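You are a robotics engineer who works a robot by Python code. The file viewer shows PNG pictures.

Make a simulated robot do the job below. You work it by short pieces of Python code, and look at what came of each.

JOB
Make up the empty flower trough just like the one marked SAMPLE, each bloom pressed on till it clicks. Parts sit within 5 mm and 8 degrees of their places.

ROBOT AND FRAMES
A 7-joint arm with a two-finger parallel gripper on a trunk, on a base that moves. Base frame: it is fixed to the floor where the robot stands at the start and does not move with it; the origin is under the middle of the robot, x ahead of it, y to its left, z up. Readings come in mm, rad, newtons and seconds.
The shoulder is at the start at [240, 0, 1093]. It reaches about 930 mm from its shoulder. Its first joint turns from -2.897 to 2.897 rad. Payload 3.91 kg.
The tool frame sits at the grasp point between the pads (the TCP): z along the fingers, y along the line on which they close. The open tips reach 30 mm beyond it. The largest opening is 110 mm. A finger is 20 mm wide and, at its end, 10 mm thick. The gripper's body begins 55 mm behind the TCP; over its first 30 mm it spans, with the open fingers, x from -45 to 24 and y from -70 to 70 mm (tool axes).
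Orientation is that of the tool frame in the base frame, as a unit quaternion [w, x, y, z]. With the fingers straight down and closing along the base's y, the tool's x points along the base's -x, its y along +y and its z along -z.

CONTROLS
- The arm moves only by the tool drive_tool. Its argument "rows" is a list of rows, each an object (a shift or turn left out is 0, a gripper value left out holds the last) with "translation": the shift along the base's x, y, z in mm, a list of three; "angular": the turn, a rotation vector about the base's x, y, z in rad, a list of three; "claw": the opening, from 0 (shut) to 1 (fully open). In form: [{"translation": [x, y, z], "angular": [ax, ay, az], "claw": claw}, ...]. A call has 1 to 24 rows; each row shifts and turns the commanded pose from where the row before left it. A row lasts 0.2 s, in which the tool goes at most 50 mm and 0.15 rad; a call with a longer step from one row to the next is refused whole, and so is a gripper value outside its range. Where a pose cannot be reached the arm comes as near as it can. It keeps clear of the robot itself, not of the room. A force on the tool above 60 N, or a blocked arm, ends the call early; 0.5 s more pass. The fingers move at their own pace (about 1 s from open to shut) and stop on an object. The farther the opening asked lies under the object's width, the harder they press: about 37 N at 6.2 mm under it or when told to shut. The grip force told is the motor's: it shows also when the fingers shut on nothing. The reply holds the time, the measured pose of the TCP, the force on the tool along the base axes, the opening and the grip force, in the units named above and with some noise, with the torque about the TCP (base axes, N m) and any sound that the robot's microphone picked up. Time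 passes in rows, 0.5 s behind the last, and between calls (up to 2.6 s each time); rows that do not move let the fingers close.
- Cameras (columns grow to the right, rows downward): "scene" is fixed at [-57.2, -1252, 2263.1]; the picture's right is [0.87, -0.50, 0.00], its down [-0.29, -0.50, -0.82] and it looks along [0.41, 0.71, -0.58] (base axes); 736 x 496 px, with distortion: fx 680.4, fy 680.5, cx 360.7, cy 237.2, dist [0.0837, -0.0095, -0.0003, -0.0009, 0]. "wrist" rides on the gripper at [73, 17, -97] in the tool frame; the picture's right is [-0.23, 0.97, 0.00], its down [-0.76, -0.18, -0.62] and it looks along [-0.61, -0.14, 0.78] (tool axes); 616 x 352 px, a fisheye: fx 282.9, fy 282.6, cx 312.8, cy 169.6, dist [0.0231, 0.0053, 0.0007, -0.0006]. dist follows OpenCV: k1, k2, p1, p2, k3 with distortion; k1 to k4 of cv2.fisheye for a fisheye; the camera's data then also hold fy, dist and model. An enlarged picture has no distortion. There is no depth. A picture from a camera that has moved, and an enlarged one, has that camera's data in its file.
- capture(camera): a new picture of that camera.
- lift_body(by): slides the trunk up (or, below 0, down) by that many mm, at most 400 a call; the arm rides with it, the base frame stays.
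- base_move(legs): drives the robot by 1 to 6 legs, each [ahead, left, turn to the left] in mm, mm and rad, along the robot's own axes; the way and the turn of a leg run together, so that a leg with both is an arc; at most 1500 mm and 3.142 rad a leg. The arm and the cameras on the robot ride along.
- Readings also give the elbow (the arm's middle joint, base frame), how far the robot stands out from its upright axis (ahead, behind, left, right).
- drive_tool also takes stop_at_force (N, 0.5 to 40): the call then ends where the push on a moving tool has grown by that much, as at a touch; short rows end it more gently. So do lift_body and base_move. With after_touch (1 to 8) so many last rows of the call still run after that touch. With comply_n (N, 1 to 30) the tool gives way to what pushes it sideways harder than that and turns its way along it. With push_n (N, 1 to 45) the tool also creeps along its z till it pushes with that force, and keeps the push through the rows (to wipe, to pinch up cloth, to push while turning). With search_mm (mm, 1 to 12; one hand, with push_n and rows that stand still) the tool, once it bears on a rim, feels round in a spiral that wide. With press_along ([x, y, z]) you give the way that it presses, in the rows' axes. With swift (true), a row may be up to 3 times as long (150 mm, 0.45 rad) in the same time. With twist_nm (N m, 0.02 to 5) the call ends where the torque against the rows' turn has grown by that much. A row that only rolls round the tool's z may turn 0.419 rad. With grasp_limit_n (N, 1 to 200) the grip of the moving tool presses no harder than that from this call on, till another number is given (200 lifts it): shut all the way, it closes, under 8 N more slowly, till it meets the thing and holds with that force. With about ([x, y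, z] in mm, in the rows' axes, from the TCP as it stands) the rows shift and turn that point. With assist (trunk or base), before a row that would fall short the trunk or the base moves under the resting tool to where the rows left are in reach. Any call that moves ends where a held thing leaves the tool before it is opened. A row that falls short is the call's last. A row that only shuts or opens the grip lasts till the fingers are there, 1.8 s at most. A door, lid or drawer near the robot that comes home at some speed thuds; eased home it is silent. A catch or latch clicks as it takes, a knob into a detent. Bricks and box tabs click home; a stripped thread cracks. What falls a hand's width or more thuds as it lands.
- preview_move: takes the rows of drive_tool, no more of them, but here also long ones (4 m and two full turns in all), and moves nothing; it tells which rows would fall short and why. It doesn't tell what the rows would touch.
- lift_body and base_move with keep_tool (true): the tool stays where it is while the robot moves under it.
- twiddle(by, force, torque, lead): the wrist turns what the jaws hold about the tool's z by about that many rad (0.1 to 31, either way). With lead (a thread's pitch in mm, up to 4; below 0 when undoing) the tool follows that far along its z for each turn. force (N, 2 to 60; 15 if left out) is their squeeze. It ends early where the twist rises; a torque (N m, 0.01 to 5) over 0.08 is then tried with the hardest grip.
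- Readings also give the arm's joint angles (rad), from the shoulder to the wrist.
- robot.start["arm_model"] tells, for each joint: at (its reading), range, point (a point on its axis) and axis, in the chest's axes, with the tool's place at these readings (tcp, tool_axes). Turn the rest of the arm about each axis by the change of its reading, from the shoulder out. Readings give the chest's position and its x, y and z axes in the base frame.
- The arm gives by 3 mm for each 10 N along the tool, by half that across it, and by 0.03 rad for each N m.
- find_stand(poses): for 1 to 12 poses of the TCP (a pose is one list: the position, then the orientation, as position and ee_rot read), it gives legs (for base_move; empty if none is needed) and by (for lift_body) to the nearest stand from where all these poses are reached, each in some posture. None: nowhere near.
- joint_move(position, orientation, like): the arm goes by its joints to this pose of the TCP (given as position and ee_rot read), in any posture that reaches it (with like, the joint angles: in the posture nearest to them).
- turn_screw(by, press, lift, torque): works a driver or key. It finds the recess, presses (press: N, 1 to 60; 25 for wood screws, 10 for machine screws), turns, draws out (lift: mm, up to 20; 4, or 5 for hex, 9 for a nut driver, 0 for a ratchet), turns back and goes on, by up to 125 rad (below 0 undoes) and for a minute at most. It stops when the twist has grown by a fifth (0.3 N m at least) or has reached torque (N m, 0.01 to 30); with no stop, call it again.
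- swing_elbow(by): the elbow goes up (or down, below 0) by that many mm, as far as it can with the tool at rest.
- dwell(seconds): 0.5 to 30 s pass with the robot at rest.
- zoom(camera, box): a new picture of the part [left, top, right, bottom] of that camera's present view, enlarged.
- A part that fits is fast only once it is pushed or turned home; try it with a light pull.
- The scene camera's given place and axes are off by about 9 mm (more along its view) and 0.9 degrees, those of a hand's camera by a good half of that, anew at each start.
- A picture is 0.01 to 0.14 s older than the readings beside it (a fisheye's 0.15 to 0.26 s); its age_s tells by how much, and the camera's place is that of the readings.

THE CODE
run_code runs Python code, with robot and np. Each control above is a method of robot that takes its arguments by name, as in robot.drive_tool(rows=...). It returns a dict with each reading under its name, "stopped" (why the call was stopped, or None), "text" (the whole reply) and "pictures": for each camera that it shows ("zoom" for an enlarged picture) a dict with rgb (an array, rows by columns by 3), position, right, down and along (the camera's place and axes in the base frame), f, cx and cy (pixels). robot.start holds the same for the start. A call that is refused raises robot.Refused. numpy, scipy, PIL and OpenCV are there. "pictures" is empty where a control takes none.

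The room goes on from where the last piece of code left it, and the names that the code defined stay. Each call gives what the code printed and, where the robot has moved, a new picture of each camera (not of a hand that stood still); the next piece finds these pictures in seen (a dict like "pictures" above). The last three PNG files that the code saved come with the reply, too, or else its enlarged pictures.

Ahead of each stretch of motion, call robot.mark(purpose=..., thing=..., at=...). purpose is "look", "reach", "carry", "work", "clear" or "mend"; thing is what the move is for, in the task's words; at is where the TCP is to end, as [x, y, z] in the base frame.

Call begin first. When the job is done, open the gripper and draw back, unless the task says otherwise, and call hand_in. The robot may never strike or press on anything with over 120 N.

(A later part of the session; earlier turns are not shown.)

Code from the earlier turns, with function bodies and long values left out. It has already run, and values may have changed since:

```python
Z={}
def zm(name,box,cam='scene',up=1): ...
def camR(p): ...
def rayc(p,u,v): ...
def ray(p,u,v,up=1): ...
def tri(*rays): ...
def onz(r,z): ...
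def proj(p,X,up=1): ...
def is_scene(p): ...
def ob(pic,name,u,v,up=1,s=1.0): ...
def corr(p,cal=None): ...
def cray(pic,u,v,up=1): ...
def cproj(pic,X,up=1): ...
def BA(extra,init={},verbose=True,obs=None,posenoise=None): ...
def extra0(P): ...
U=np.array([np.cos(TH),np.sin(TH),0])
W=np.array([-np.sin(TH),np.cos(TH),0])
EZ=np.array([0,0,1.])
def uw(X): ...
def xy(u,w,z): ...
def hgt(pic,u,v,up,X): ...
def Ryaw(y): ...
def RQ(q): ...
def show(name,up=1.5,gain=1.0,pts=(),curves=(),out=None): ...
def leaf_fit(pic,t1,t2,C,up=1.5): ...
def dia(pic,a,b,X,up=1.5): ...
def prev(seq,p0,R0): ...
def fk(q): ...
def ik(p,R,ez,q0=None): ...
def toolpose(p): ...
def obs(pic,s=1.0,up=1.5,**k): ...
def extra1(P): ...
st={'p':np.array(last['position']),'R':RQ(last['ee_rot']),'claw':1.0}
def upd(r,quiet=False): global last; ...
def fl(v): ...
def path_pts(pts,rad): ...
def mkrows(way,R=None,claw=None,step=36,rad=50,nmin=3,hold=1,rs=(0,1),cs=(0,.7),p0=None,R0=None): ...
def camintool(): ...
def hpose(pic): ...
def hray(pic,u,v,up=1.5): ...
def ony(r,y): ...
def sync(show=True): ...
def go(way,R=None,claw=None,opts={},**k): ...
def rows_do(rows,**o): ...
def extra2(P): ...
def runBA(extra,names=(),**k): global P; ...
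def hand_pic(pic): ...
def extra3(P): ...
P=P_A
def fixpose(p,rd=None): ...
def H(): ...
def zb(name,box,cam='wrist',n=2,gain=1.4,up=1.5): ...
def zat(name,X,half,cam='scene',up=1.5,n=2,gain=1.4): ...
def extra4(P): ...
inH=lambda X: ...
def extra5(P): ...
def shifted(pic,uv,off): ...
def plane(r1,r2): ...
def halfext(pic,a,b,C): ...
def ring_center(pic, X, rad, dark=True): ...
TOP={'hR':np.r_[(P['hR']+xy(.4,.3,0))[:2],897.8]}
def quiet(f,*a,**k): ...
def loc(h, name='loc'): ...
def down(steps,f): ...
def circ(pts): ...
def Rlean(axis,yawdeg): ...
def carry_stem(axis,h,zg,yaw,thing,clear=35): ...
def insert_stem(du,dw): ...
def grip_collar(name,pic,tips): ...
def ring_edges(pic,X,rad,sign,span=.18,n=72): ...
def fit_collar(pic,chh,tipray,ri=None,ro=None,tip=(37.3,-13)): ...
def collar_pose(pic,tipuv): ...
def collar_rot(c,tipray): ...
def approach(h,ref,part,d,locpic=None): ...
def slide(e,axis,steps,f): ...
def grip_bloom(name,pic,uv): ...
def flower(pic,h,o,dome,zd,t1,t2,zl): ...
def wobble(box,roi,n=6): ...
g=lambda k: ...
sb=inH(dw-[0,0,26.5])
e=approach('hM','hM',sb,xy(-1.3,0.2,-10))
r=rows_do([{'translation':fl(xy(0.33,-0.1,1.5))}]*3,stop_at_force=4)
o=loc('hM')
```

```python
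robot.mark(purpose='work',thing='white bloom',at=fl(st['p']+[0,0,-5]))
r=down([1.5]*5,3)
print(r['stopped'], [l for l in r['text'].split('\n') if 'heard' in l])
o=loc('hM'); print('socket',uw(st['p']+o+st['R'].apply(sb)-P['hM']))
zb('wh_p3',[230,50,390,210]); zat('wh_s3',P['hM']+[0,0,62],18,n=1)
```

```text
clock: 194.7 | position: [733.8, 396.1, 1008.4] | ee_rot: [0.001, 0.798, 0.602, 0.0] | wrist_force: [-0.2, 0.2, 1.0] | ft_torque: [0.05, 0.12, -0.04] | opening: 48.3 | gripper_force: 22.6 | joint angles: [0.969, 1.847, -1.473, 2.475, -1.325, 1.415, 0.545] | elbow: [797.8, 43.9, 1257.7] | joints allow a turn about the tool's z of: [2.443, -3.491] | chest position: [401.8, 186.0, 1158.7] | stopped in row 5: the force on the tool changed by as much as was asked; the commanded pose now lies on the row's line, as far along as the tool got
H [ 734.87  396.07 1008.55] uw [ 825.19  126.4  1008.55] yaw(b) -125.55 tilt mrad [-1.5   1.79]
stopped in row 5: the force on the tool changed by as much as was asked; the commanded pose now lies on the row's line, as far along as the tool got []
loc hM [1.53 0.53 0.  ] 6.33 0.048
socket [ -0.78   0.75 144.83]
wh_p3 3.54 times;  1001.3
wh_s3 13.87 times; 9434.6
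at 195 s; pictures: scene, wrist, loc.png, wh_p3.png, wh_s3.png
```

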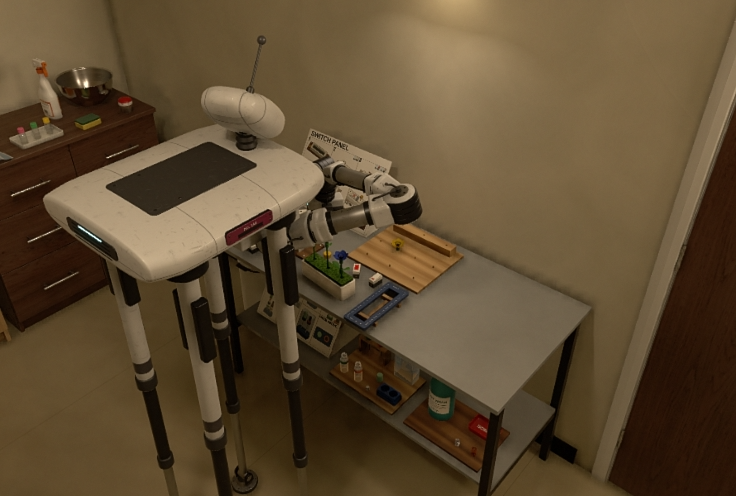

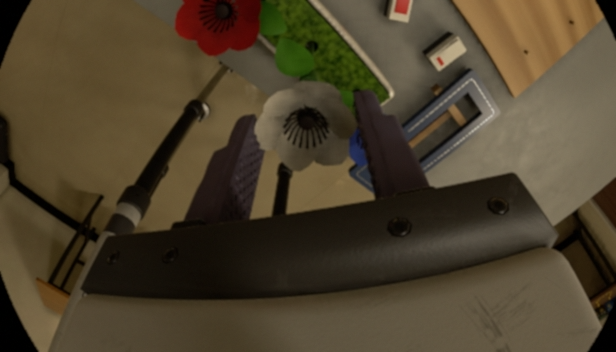

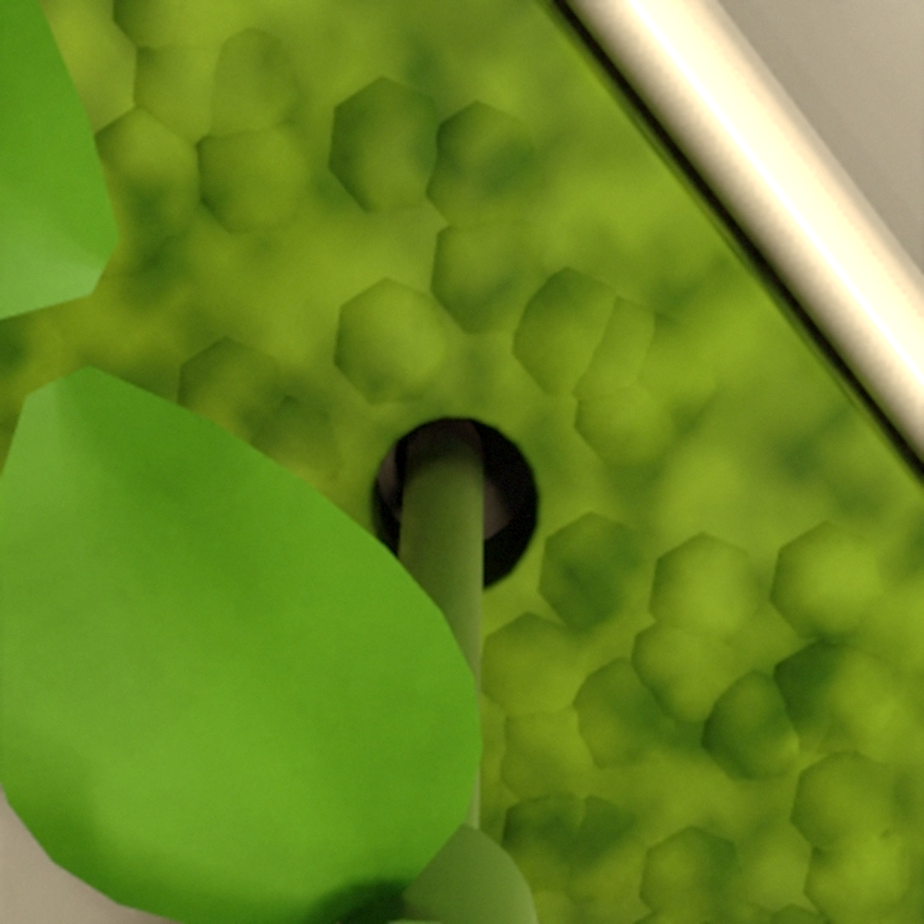

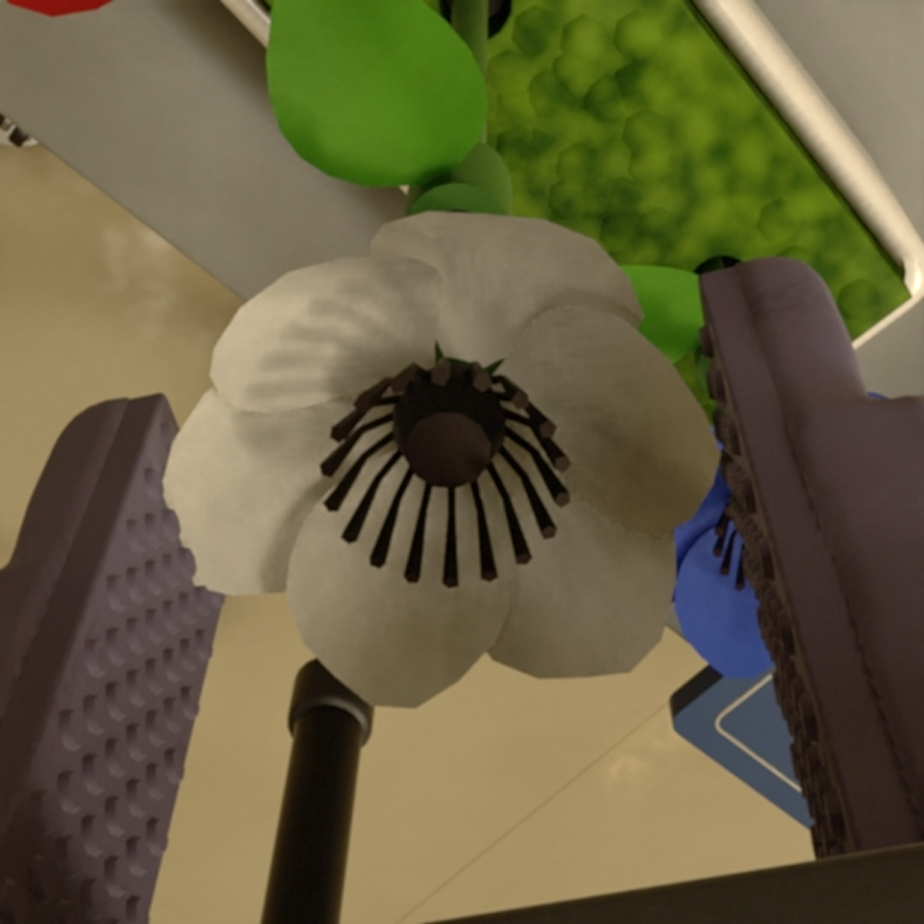

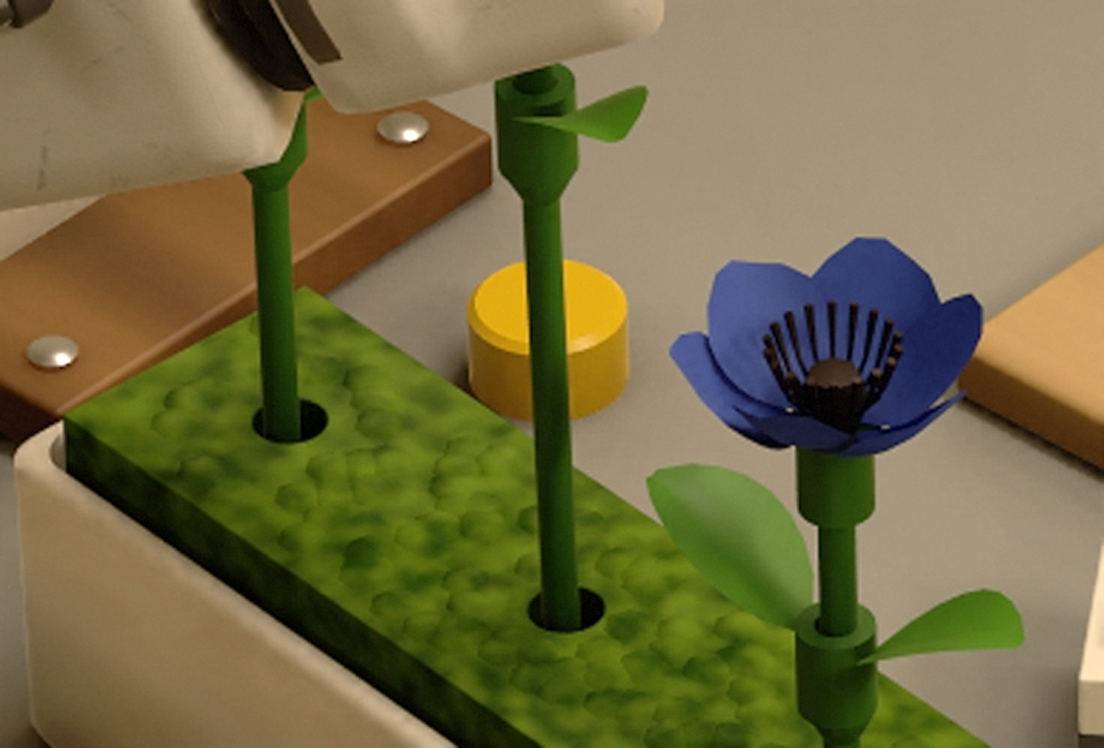

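```python
robot.mark(purpose='clear',thing='white bloom',at=fl(st['p']+[0,0,90]))
r=rows_do([{'claw':64/110}])
zb('wh_p4',[230,50,390,210]); zat('wh_s4',P['hM']+[0,0,62],18,n=1)
print(robot.preview_move(rows=[{'translation':[0,0,50]},{'translation':fl(xy(-20,-15,60))}])['text'])
```

```text
clock: 195.4 | position: [735.3, 396.1, 1007.8] | ee_rot: [0.001, 0.798, 0.602, -0.001] | wrist_force: [0.8, 0.3, 0.2] | mean force: [-0.05, 0.28, 0.49] | ft_torque: [-0.01, 0.01, -0.03] | opening: 64.2 | gripper_force: 0.1 | joint angles: [0.97, 1.847, -1.473, 2.473, -1.325, 1.417, 0.541] | elbow: [798.2, 42.1, 1259.8] | joints allow a turn about the tool's z of: [2.443, -3.491] | chest position: [401.9, 186.0, 1158.7]
H [ 735.76  396.02 1007.21] uw [ 826.01  126.05 1007.21] yaw(b) -125.54 tilt mrad [-1.08  2.53]
wh_p4 3.54 times;  1001.3
wh_s4 13.87 times; 9434.6
every row is in reach
at 195 s; pictures: scene, wrist, wh_p4.png, wh_s4.png
```

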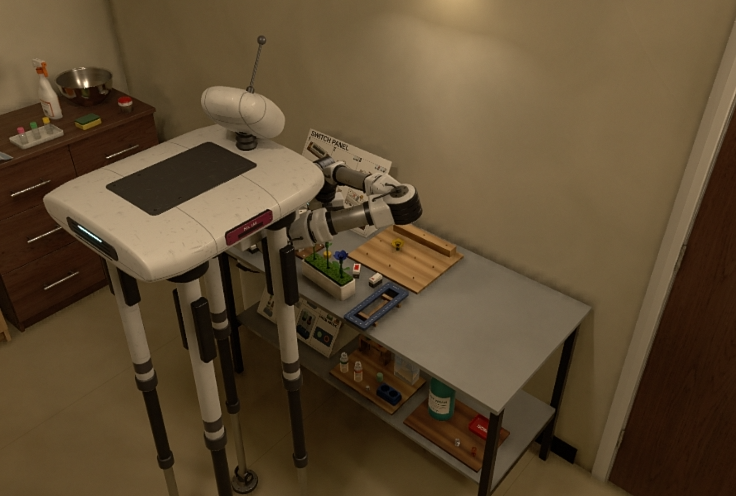

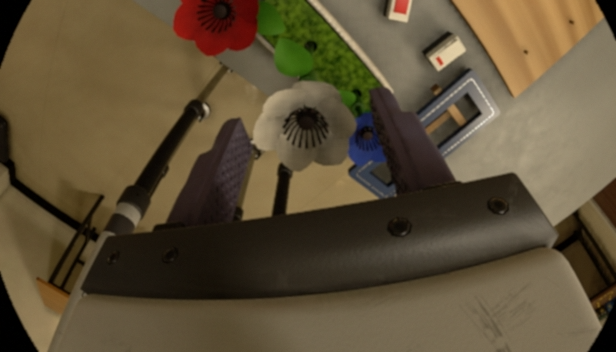

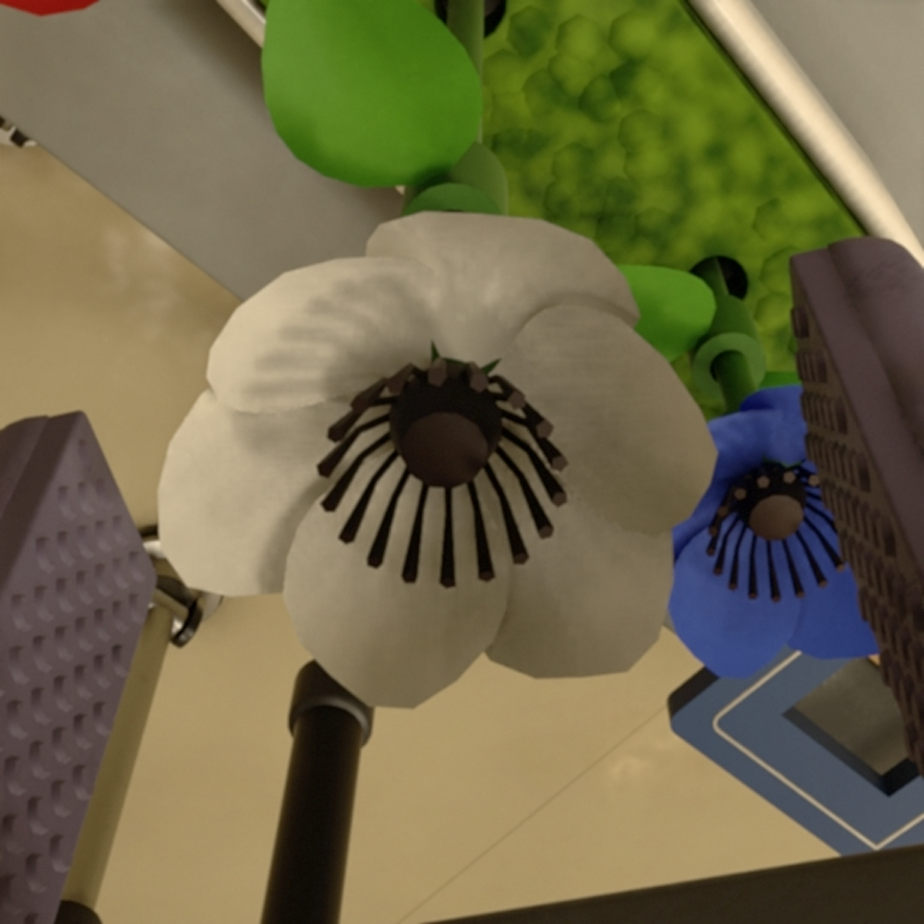

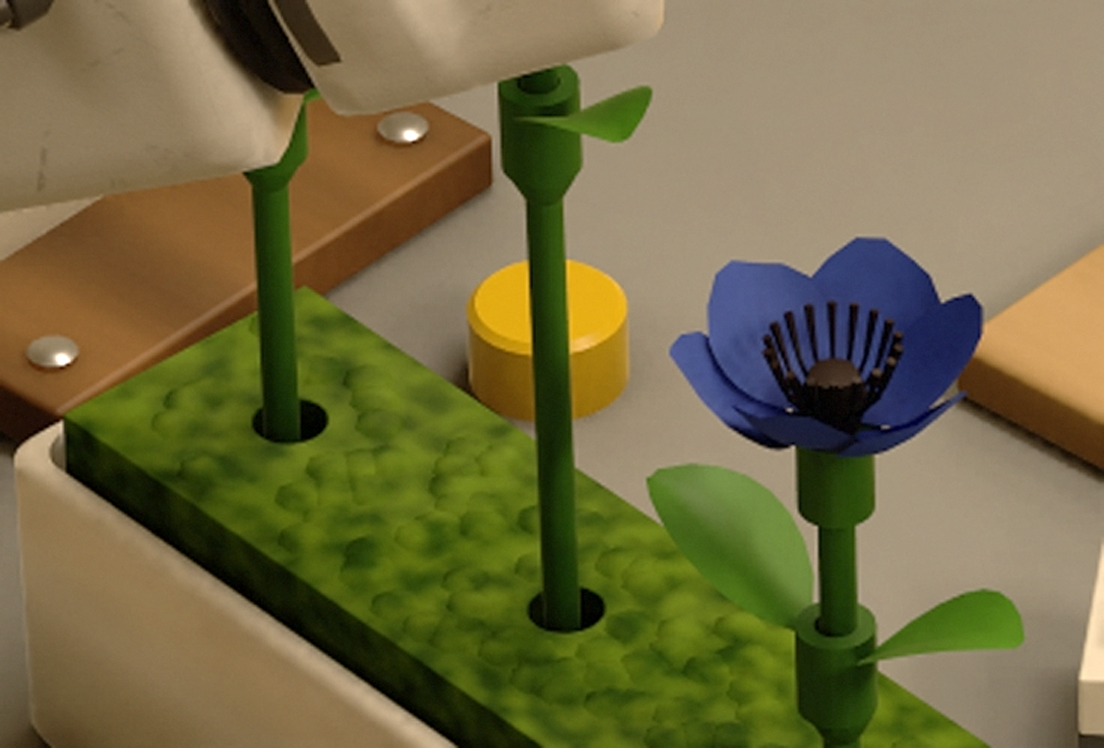

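```python
end=st['p']+xy(45,10,135)
way=[st['p']+[0,0,65],end]
print(robot.preview_move(rows=mkrows(way,None,None,step=30,rad=30))['text'])
pv=robot.preview_move(rows=mkrows(way,None,None,step=30,rad=30))['text']
print([np.round(x['translation'],1) for x in mkrows(way,None,None,step=30,rad=30)])
if 'every row' in pv:
    robot.mark(purpose='clear',thing='white bloom',at=fl(end))
    r=go(way,None,step=30,rad=30)
    zb('fin1',[220,0,420,200])
    zat('fin_s',P['hM']+[0,0,70],30,n=2)
```

```text
every row is in reach
[array([0. , 0. , 6.3]), array([ 0. ,  0. , 16.7]), array([ 0.5,  0.3, 23.5]), array([ 5.6,  3.5, 26.1]), array([11.2,  7. , 23.5]), array([11. ,  6.9, 19.7]), array([ 7.8,  4.9, 13.9]), array([2.9, 1.8, 5.3]), array([0, 0, 0])]
clock: 197.3 | position: [774.9, 421.5, 1143.4] | ee_rot: [0.001, 0.798, 0.602, -0.001] | wrist_force: [-0.6, 0.4, -0.2] | ft_torque: [-0.01, 0.03, -0.02] | opening: 64.2 | gripper_force: 0.0 | joint angles: [0.909, 1.909, -1.168, 2.189, -1.063, 1.684, 0.421] | elbow: [796.5, 65.1, 1293.0] | joints allow a turn about the tool's z of: [2.618, -3.491] | chest position: [402.0, 186.1, 1158.6]
H [ 775.47  421.77 1143.67] uw [ 872.06  136.98 1143.67] yaw(b) -125.52 tilt mrad [-0.33  2.46]
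fin1 2.61 times;  737.7
fin_s 8.32 times;  5659.8
at 197 s; pictures: scene, wrist, fin1.png, fin_s.png
```

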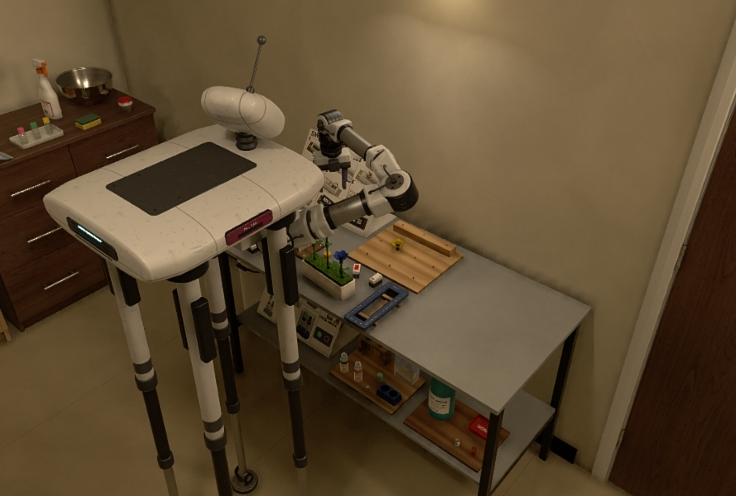

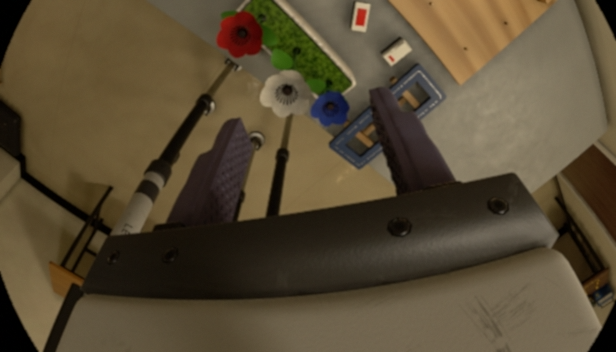

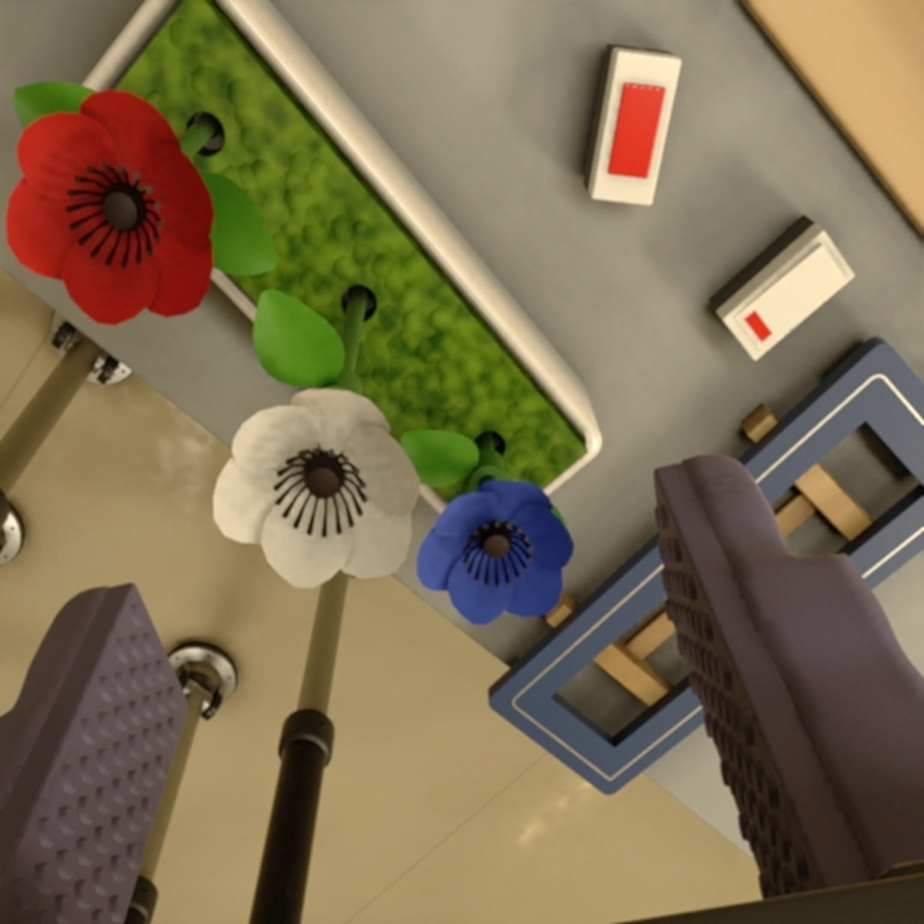

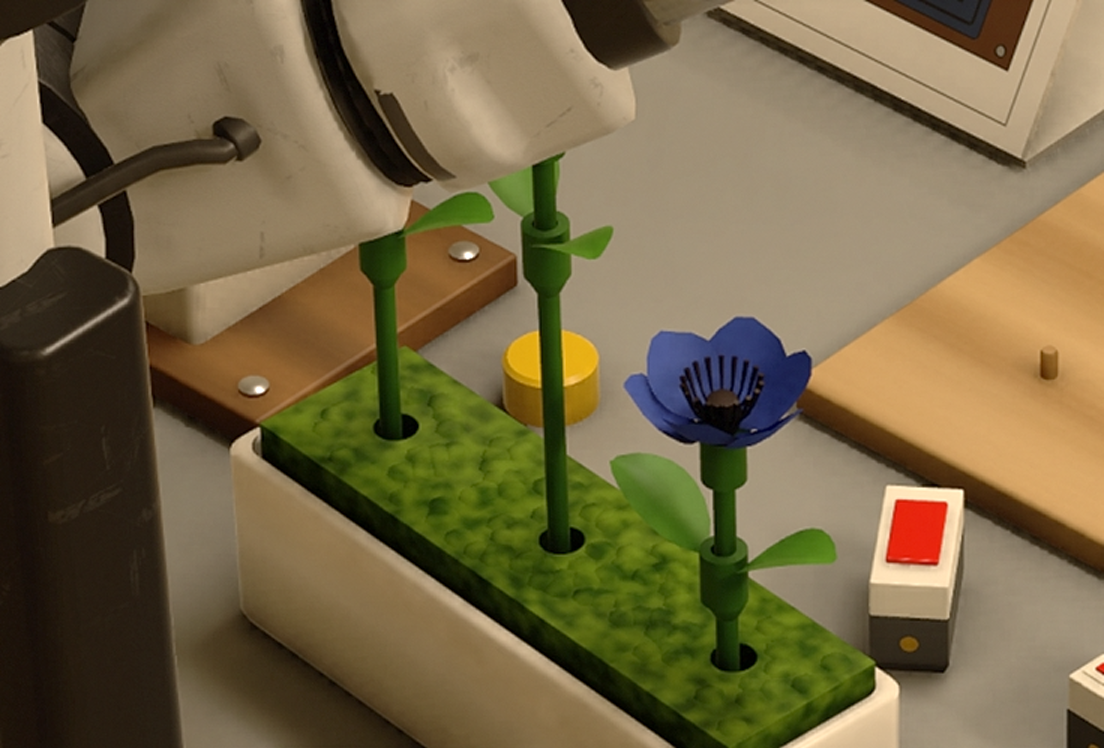

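```python
o=loc('hM')
for h,uv,z in [('hL',(121,210),948.3),('hM',(323,481),983.4),('hR',(497,545),913.5)]:
    print(h,uw(onz(shifted('fin1',uv,o),z)-P[h])[:2])
for h,uv,z in [('hL',(274,268),911.6),('hL',(15,91),911.6),('hM',(267,291),946.5),('hR',(404,435),876.5)]:
    d=onz(shifted('fin1',uv,o),z)-P[h]; a=np.degrees(np.arctan2(d@W,d@U)); print(h,'leaf',round(a if a<0 else a-180,1),round(np.linalg.norm(d[:2]),1))
print(list(Z.keys()))
```

```text
loc hM [-0.05 -0.77  0.  ] 6.36 0.044
hL [0.16 0.88]
hM [-0.34 -0.04]
hR [0.71 0.11]
hL leaf -83.1 36.5
hL leaf -81.8 38.0
hM leaf -114.8 36.9
hR leaf -85.8 37.4
['s_top', 's_bot', 'trough', 'w0', 'w1', 'tab', 'parts', 'ov', 'samp', 'hand', 'stems', 'blooms', 'legs', 'robot', 'sr', 'sw', 'sb', 'tr0', 'moss0', 'card', 'a_moss', 'a_b1', 'a_b2', 'a_b2b', 'tr1', 'sc_b', 'b_moss', 'b_card', 'b_left', 'sc_l1', 'sc_l2', 'b_moss2', 'c_moss', 'sc_m', 'sc_all', 'd_moss', 'sc_m2', 'fL', 'fR', 'h_fL', 'h_fR', 'h_b_moss', 'h_a_b1', 'e_moss', 'sc_m3', 'f_tr', 'sc_t2', 'f_b', 'f_tl', 'f_trr', 'g_m', 'sc_t3', 'g_m2', 'sc_t4', 'g_m3', 'sc_t5', 's2_w', 's2_s', 's1_w', 's3_w', 'sc_t6', 's2_w2', 's2_s2', 's1_w2', 's2_w3', 'i2_w', 'i2_s', 'i2_w2', 'i2_s2', 'i2_w3', 'i2_s3', 'l3_w', 'l3_bl', 'i2_s4', 'l3_s', 'l3_w2', 'l3_w3', 'l3_s2', 'k3_w', 'k3_s', 'k3_w2', 'k3_w3', 'loc', 'k3_s2', 'k3_w4', 'k3_s3', 'k3_w5', 'bl_w', 'k3_s4', 'bl_s', 'bl_w2', 'bl_s2', 'bl_w3', 'bl_s3', 'bl_w4', 'bl_w5', 'bl_s4', 'bl_s5', 'bl_s6', 'bl_w6', 'bl_s7', 's1_w3', 's1_s', 'bl_s8', 's3_w2', 's1_w4', 'i1_w', 'i1_s', 'samp_w', 'i1_s2', 'i1_w3', 'l1_w', 'i1_s3', 'l1_w2', 'l1_w3', 'l1_w4', 'k1_w', 'k1_w2', 'k1_s', 'k1_w4', 'k1_s3', 'k1_w5', 'rd_w', 'k1_s4', 'rd_w2', 'rd_w3', 'rd_s3', 'rd_w4', 'rd_w5', 'rd_s4', 'rd_s5', 'rd_w6', 'rd_s6', 'rd_s7', 'rd_w7', 's3_w3', 'rd_s8', 's3_w4',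 'i3_w', 'i3_s', 'i3_red', 'i3_s2', 'i3_red2', 'i3_blue', 'i3_w3', 'l2_w', 'i3_s3', 'l2_w2', 'l2_w3', 'k2_w', 'k2_w2', 'k2_s', 'k2_s2', 'k2_w4', 'k2_s3', 'k2_w5', 'wh_w', 'k2_s4', 'wh_w2', 'wh_w3', 'wh_s3', 'wh_h1', 'wh_h2', 'wh_s0', 'wh_p1', 'wh_s1', 'wh_p2', 'wh_s2', 'wh_p3', 'wh_p4', 'wh_s4', 'fin1', 'fin_s']
at 197 s; pictures: loc.png
```

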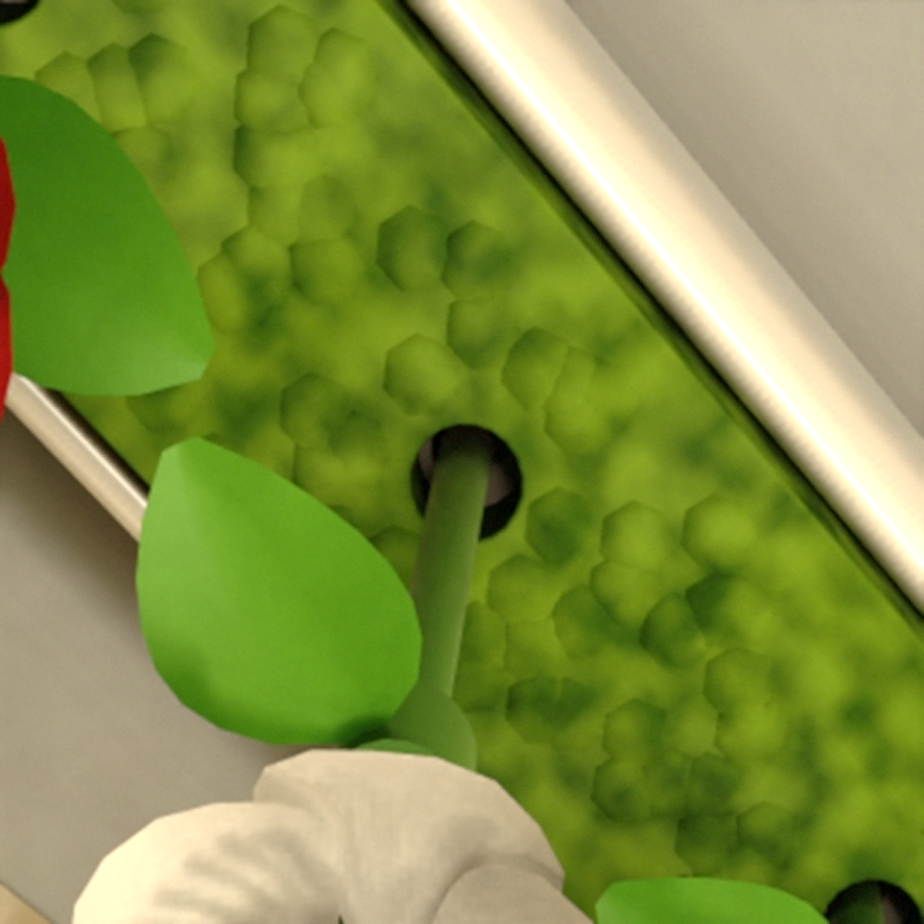

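```python
for n in ['samp_w','b_card','b_left']: show(n,1.5,1.4)
```

```text
at 197 s; pictures: samp_w.png, b_card.png, b_left.png
```

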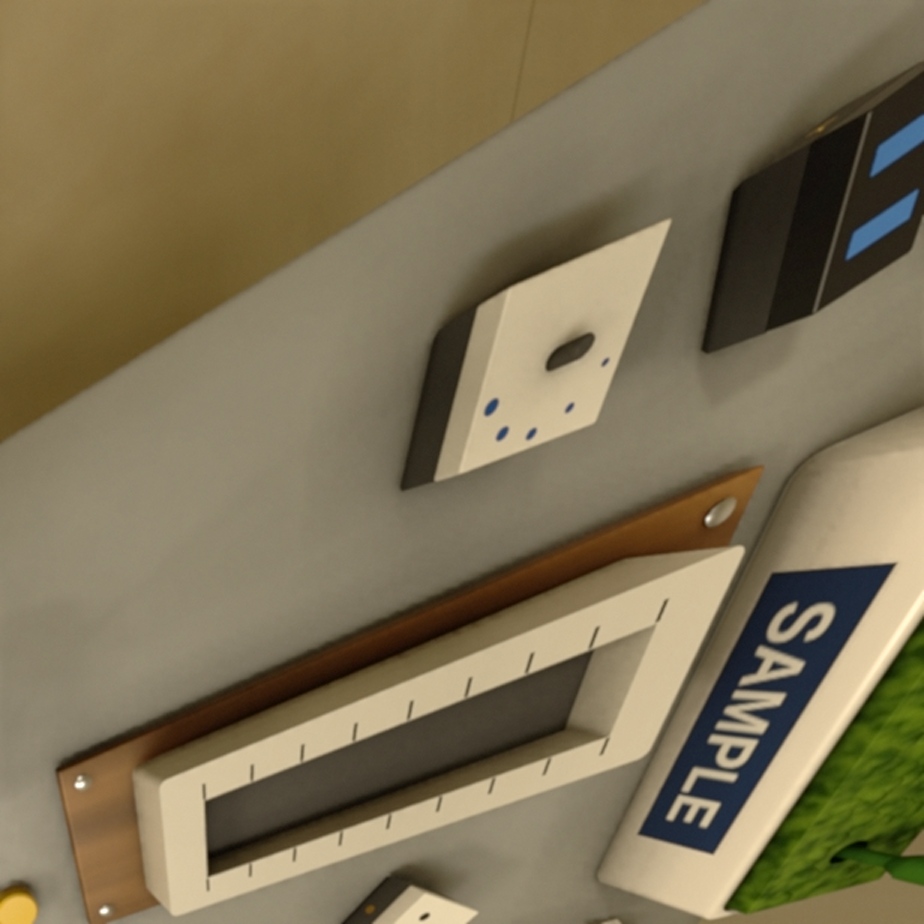

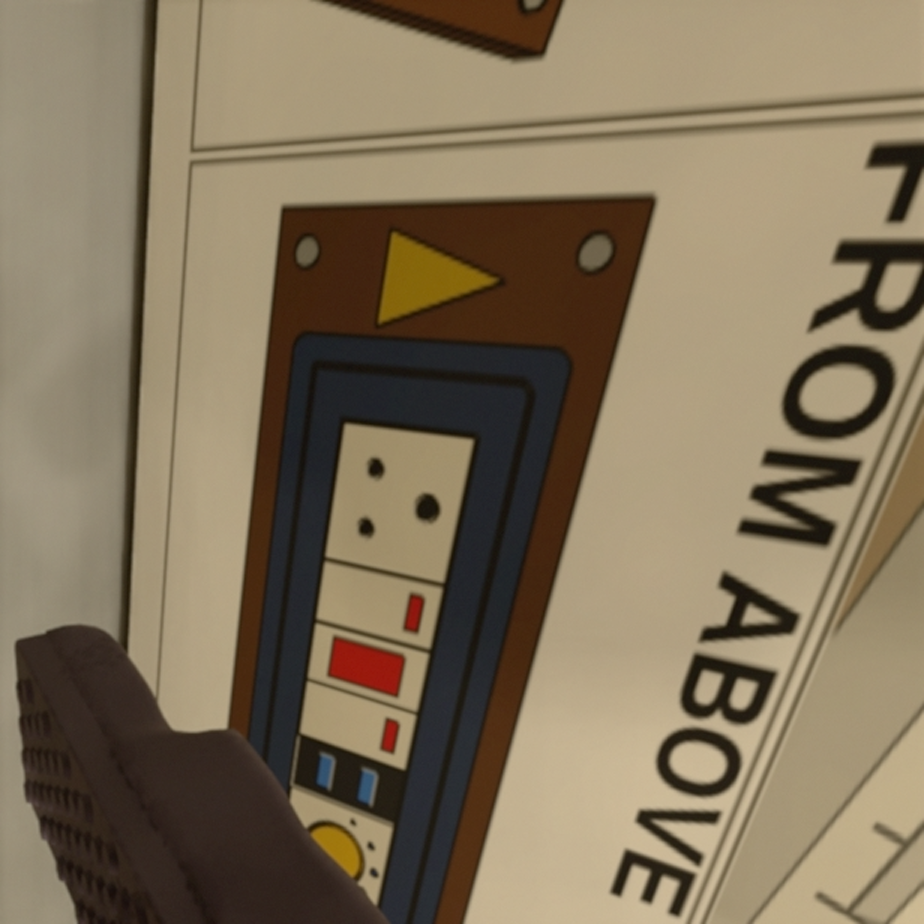

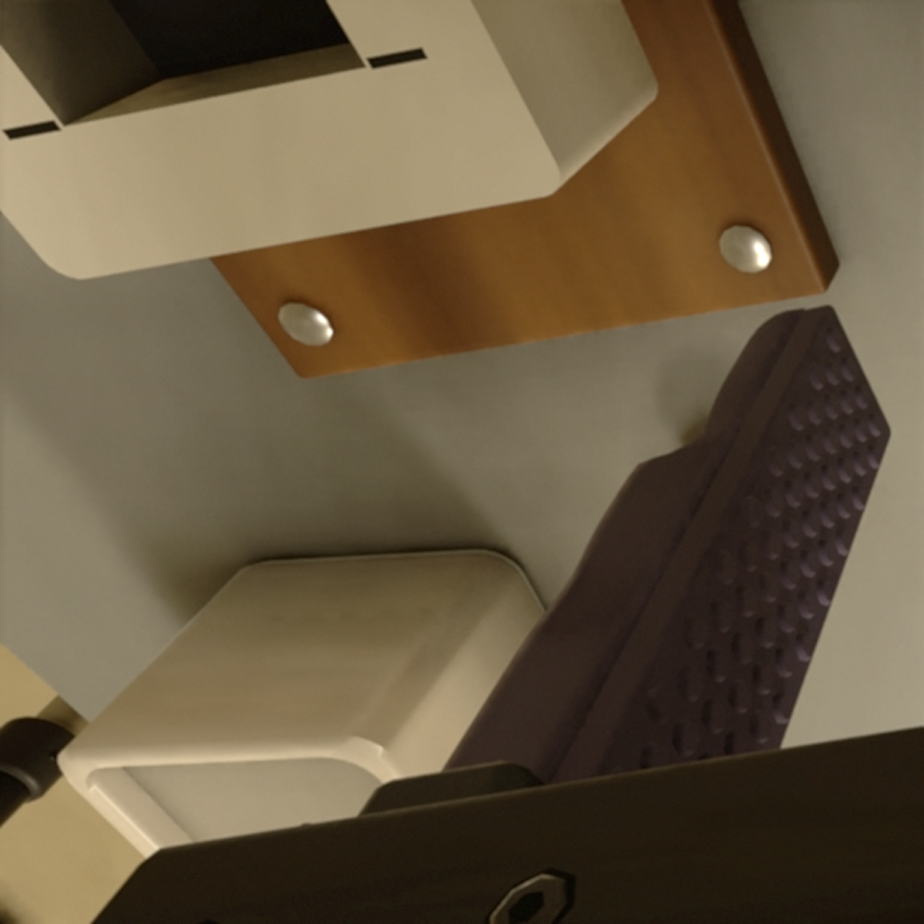

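```python
for n in ['samp','ov']: show(n,1.5,1.4)
zb('fin_ov',[220,150,480,340],cam='scene')
```

```text
fin_ov 2.63 times;  1790.6
at 197 s; pictures: samp.png, ov.png, fin_ov.png
```

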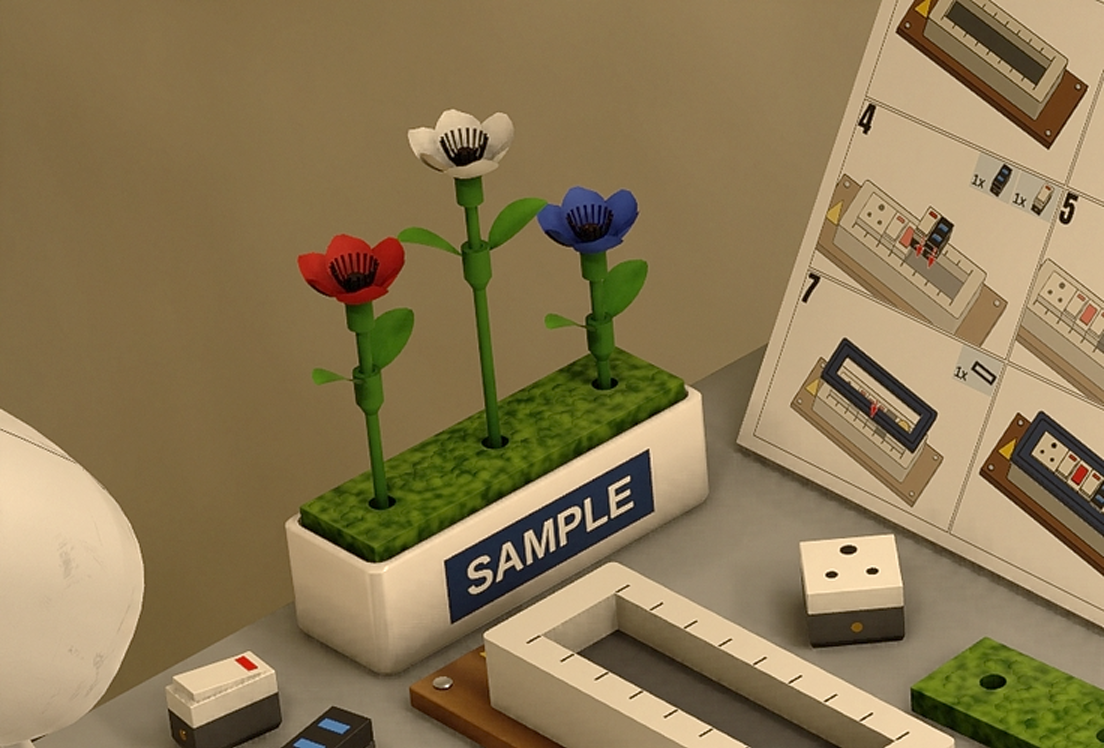

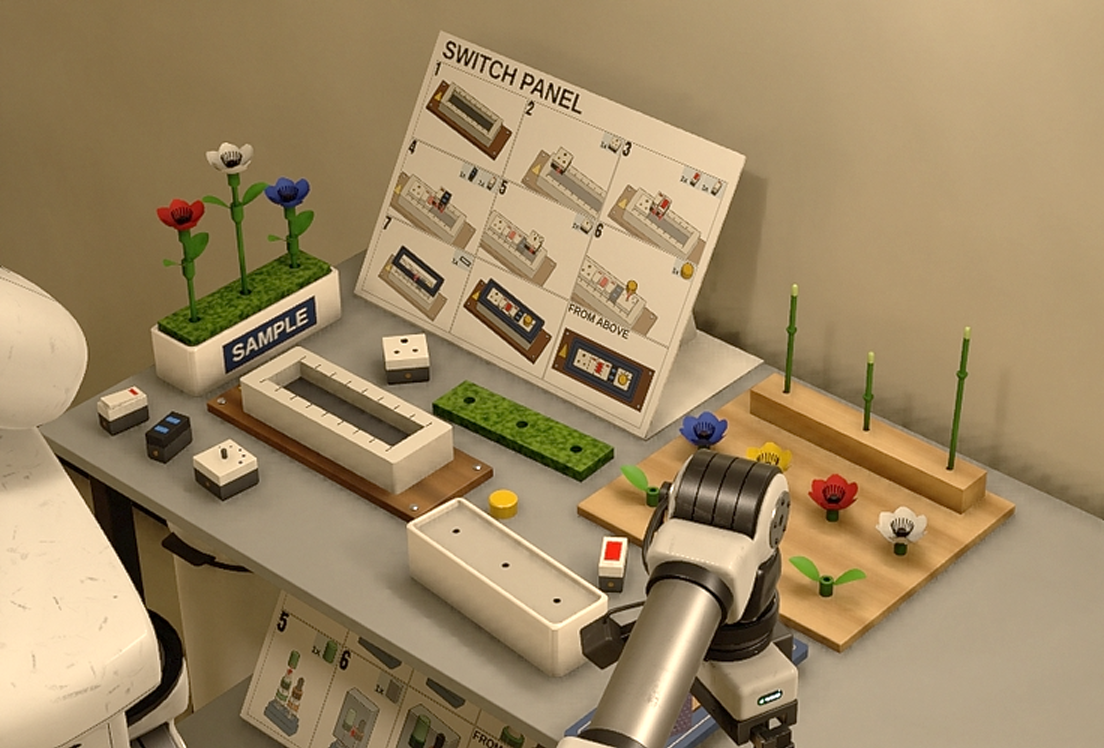

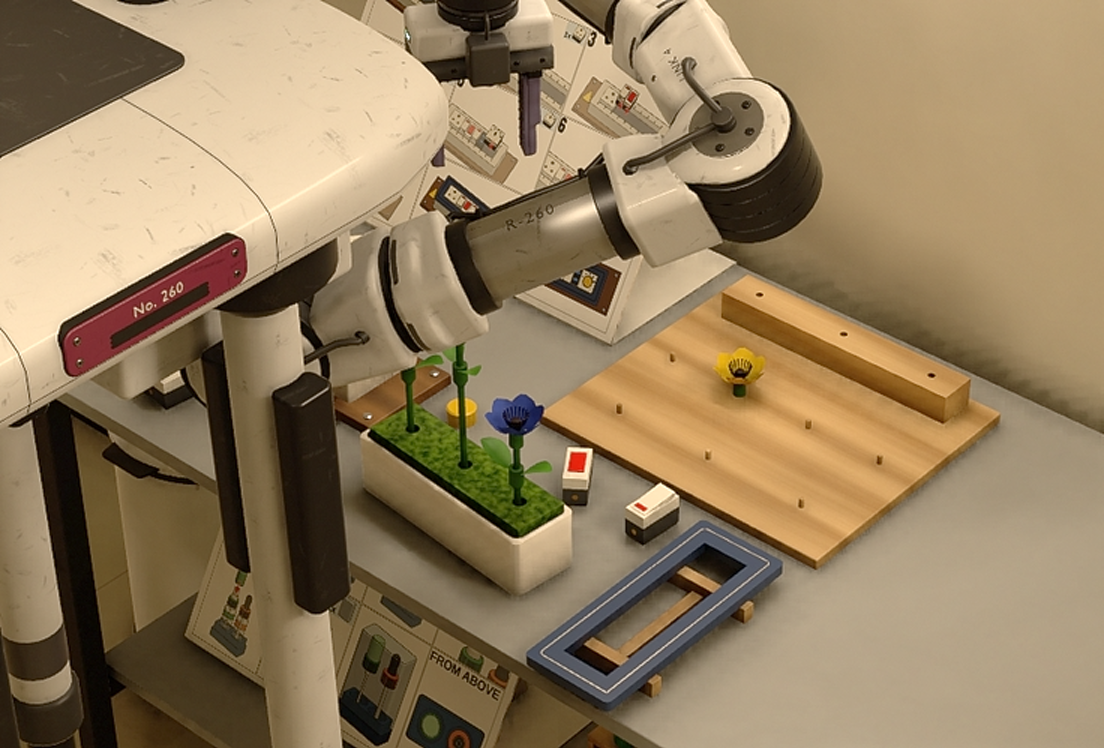

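Request:
hand_in()

```text
Handed in.
```

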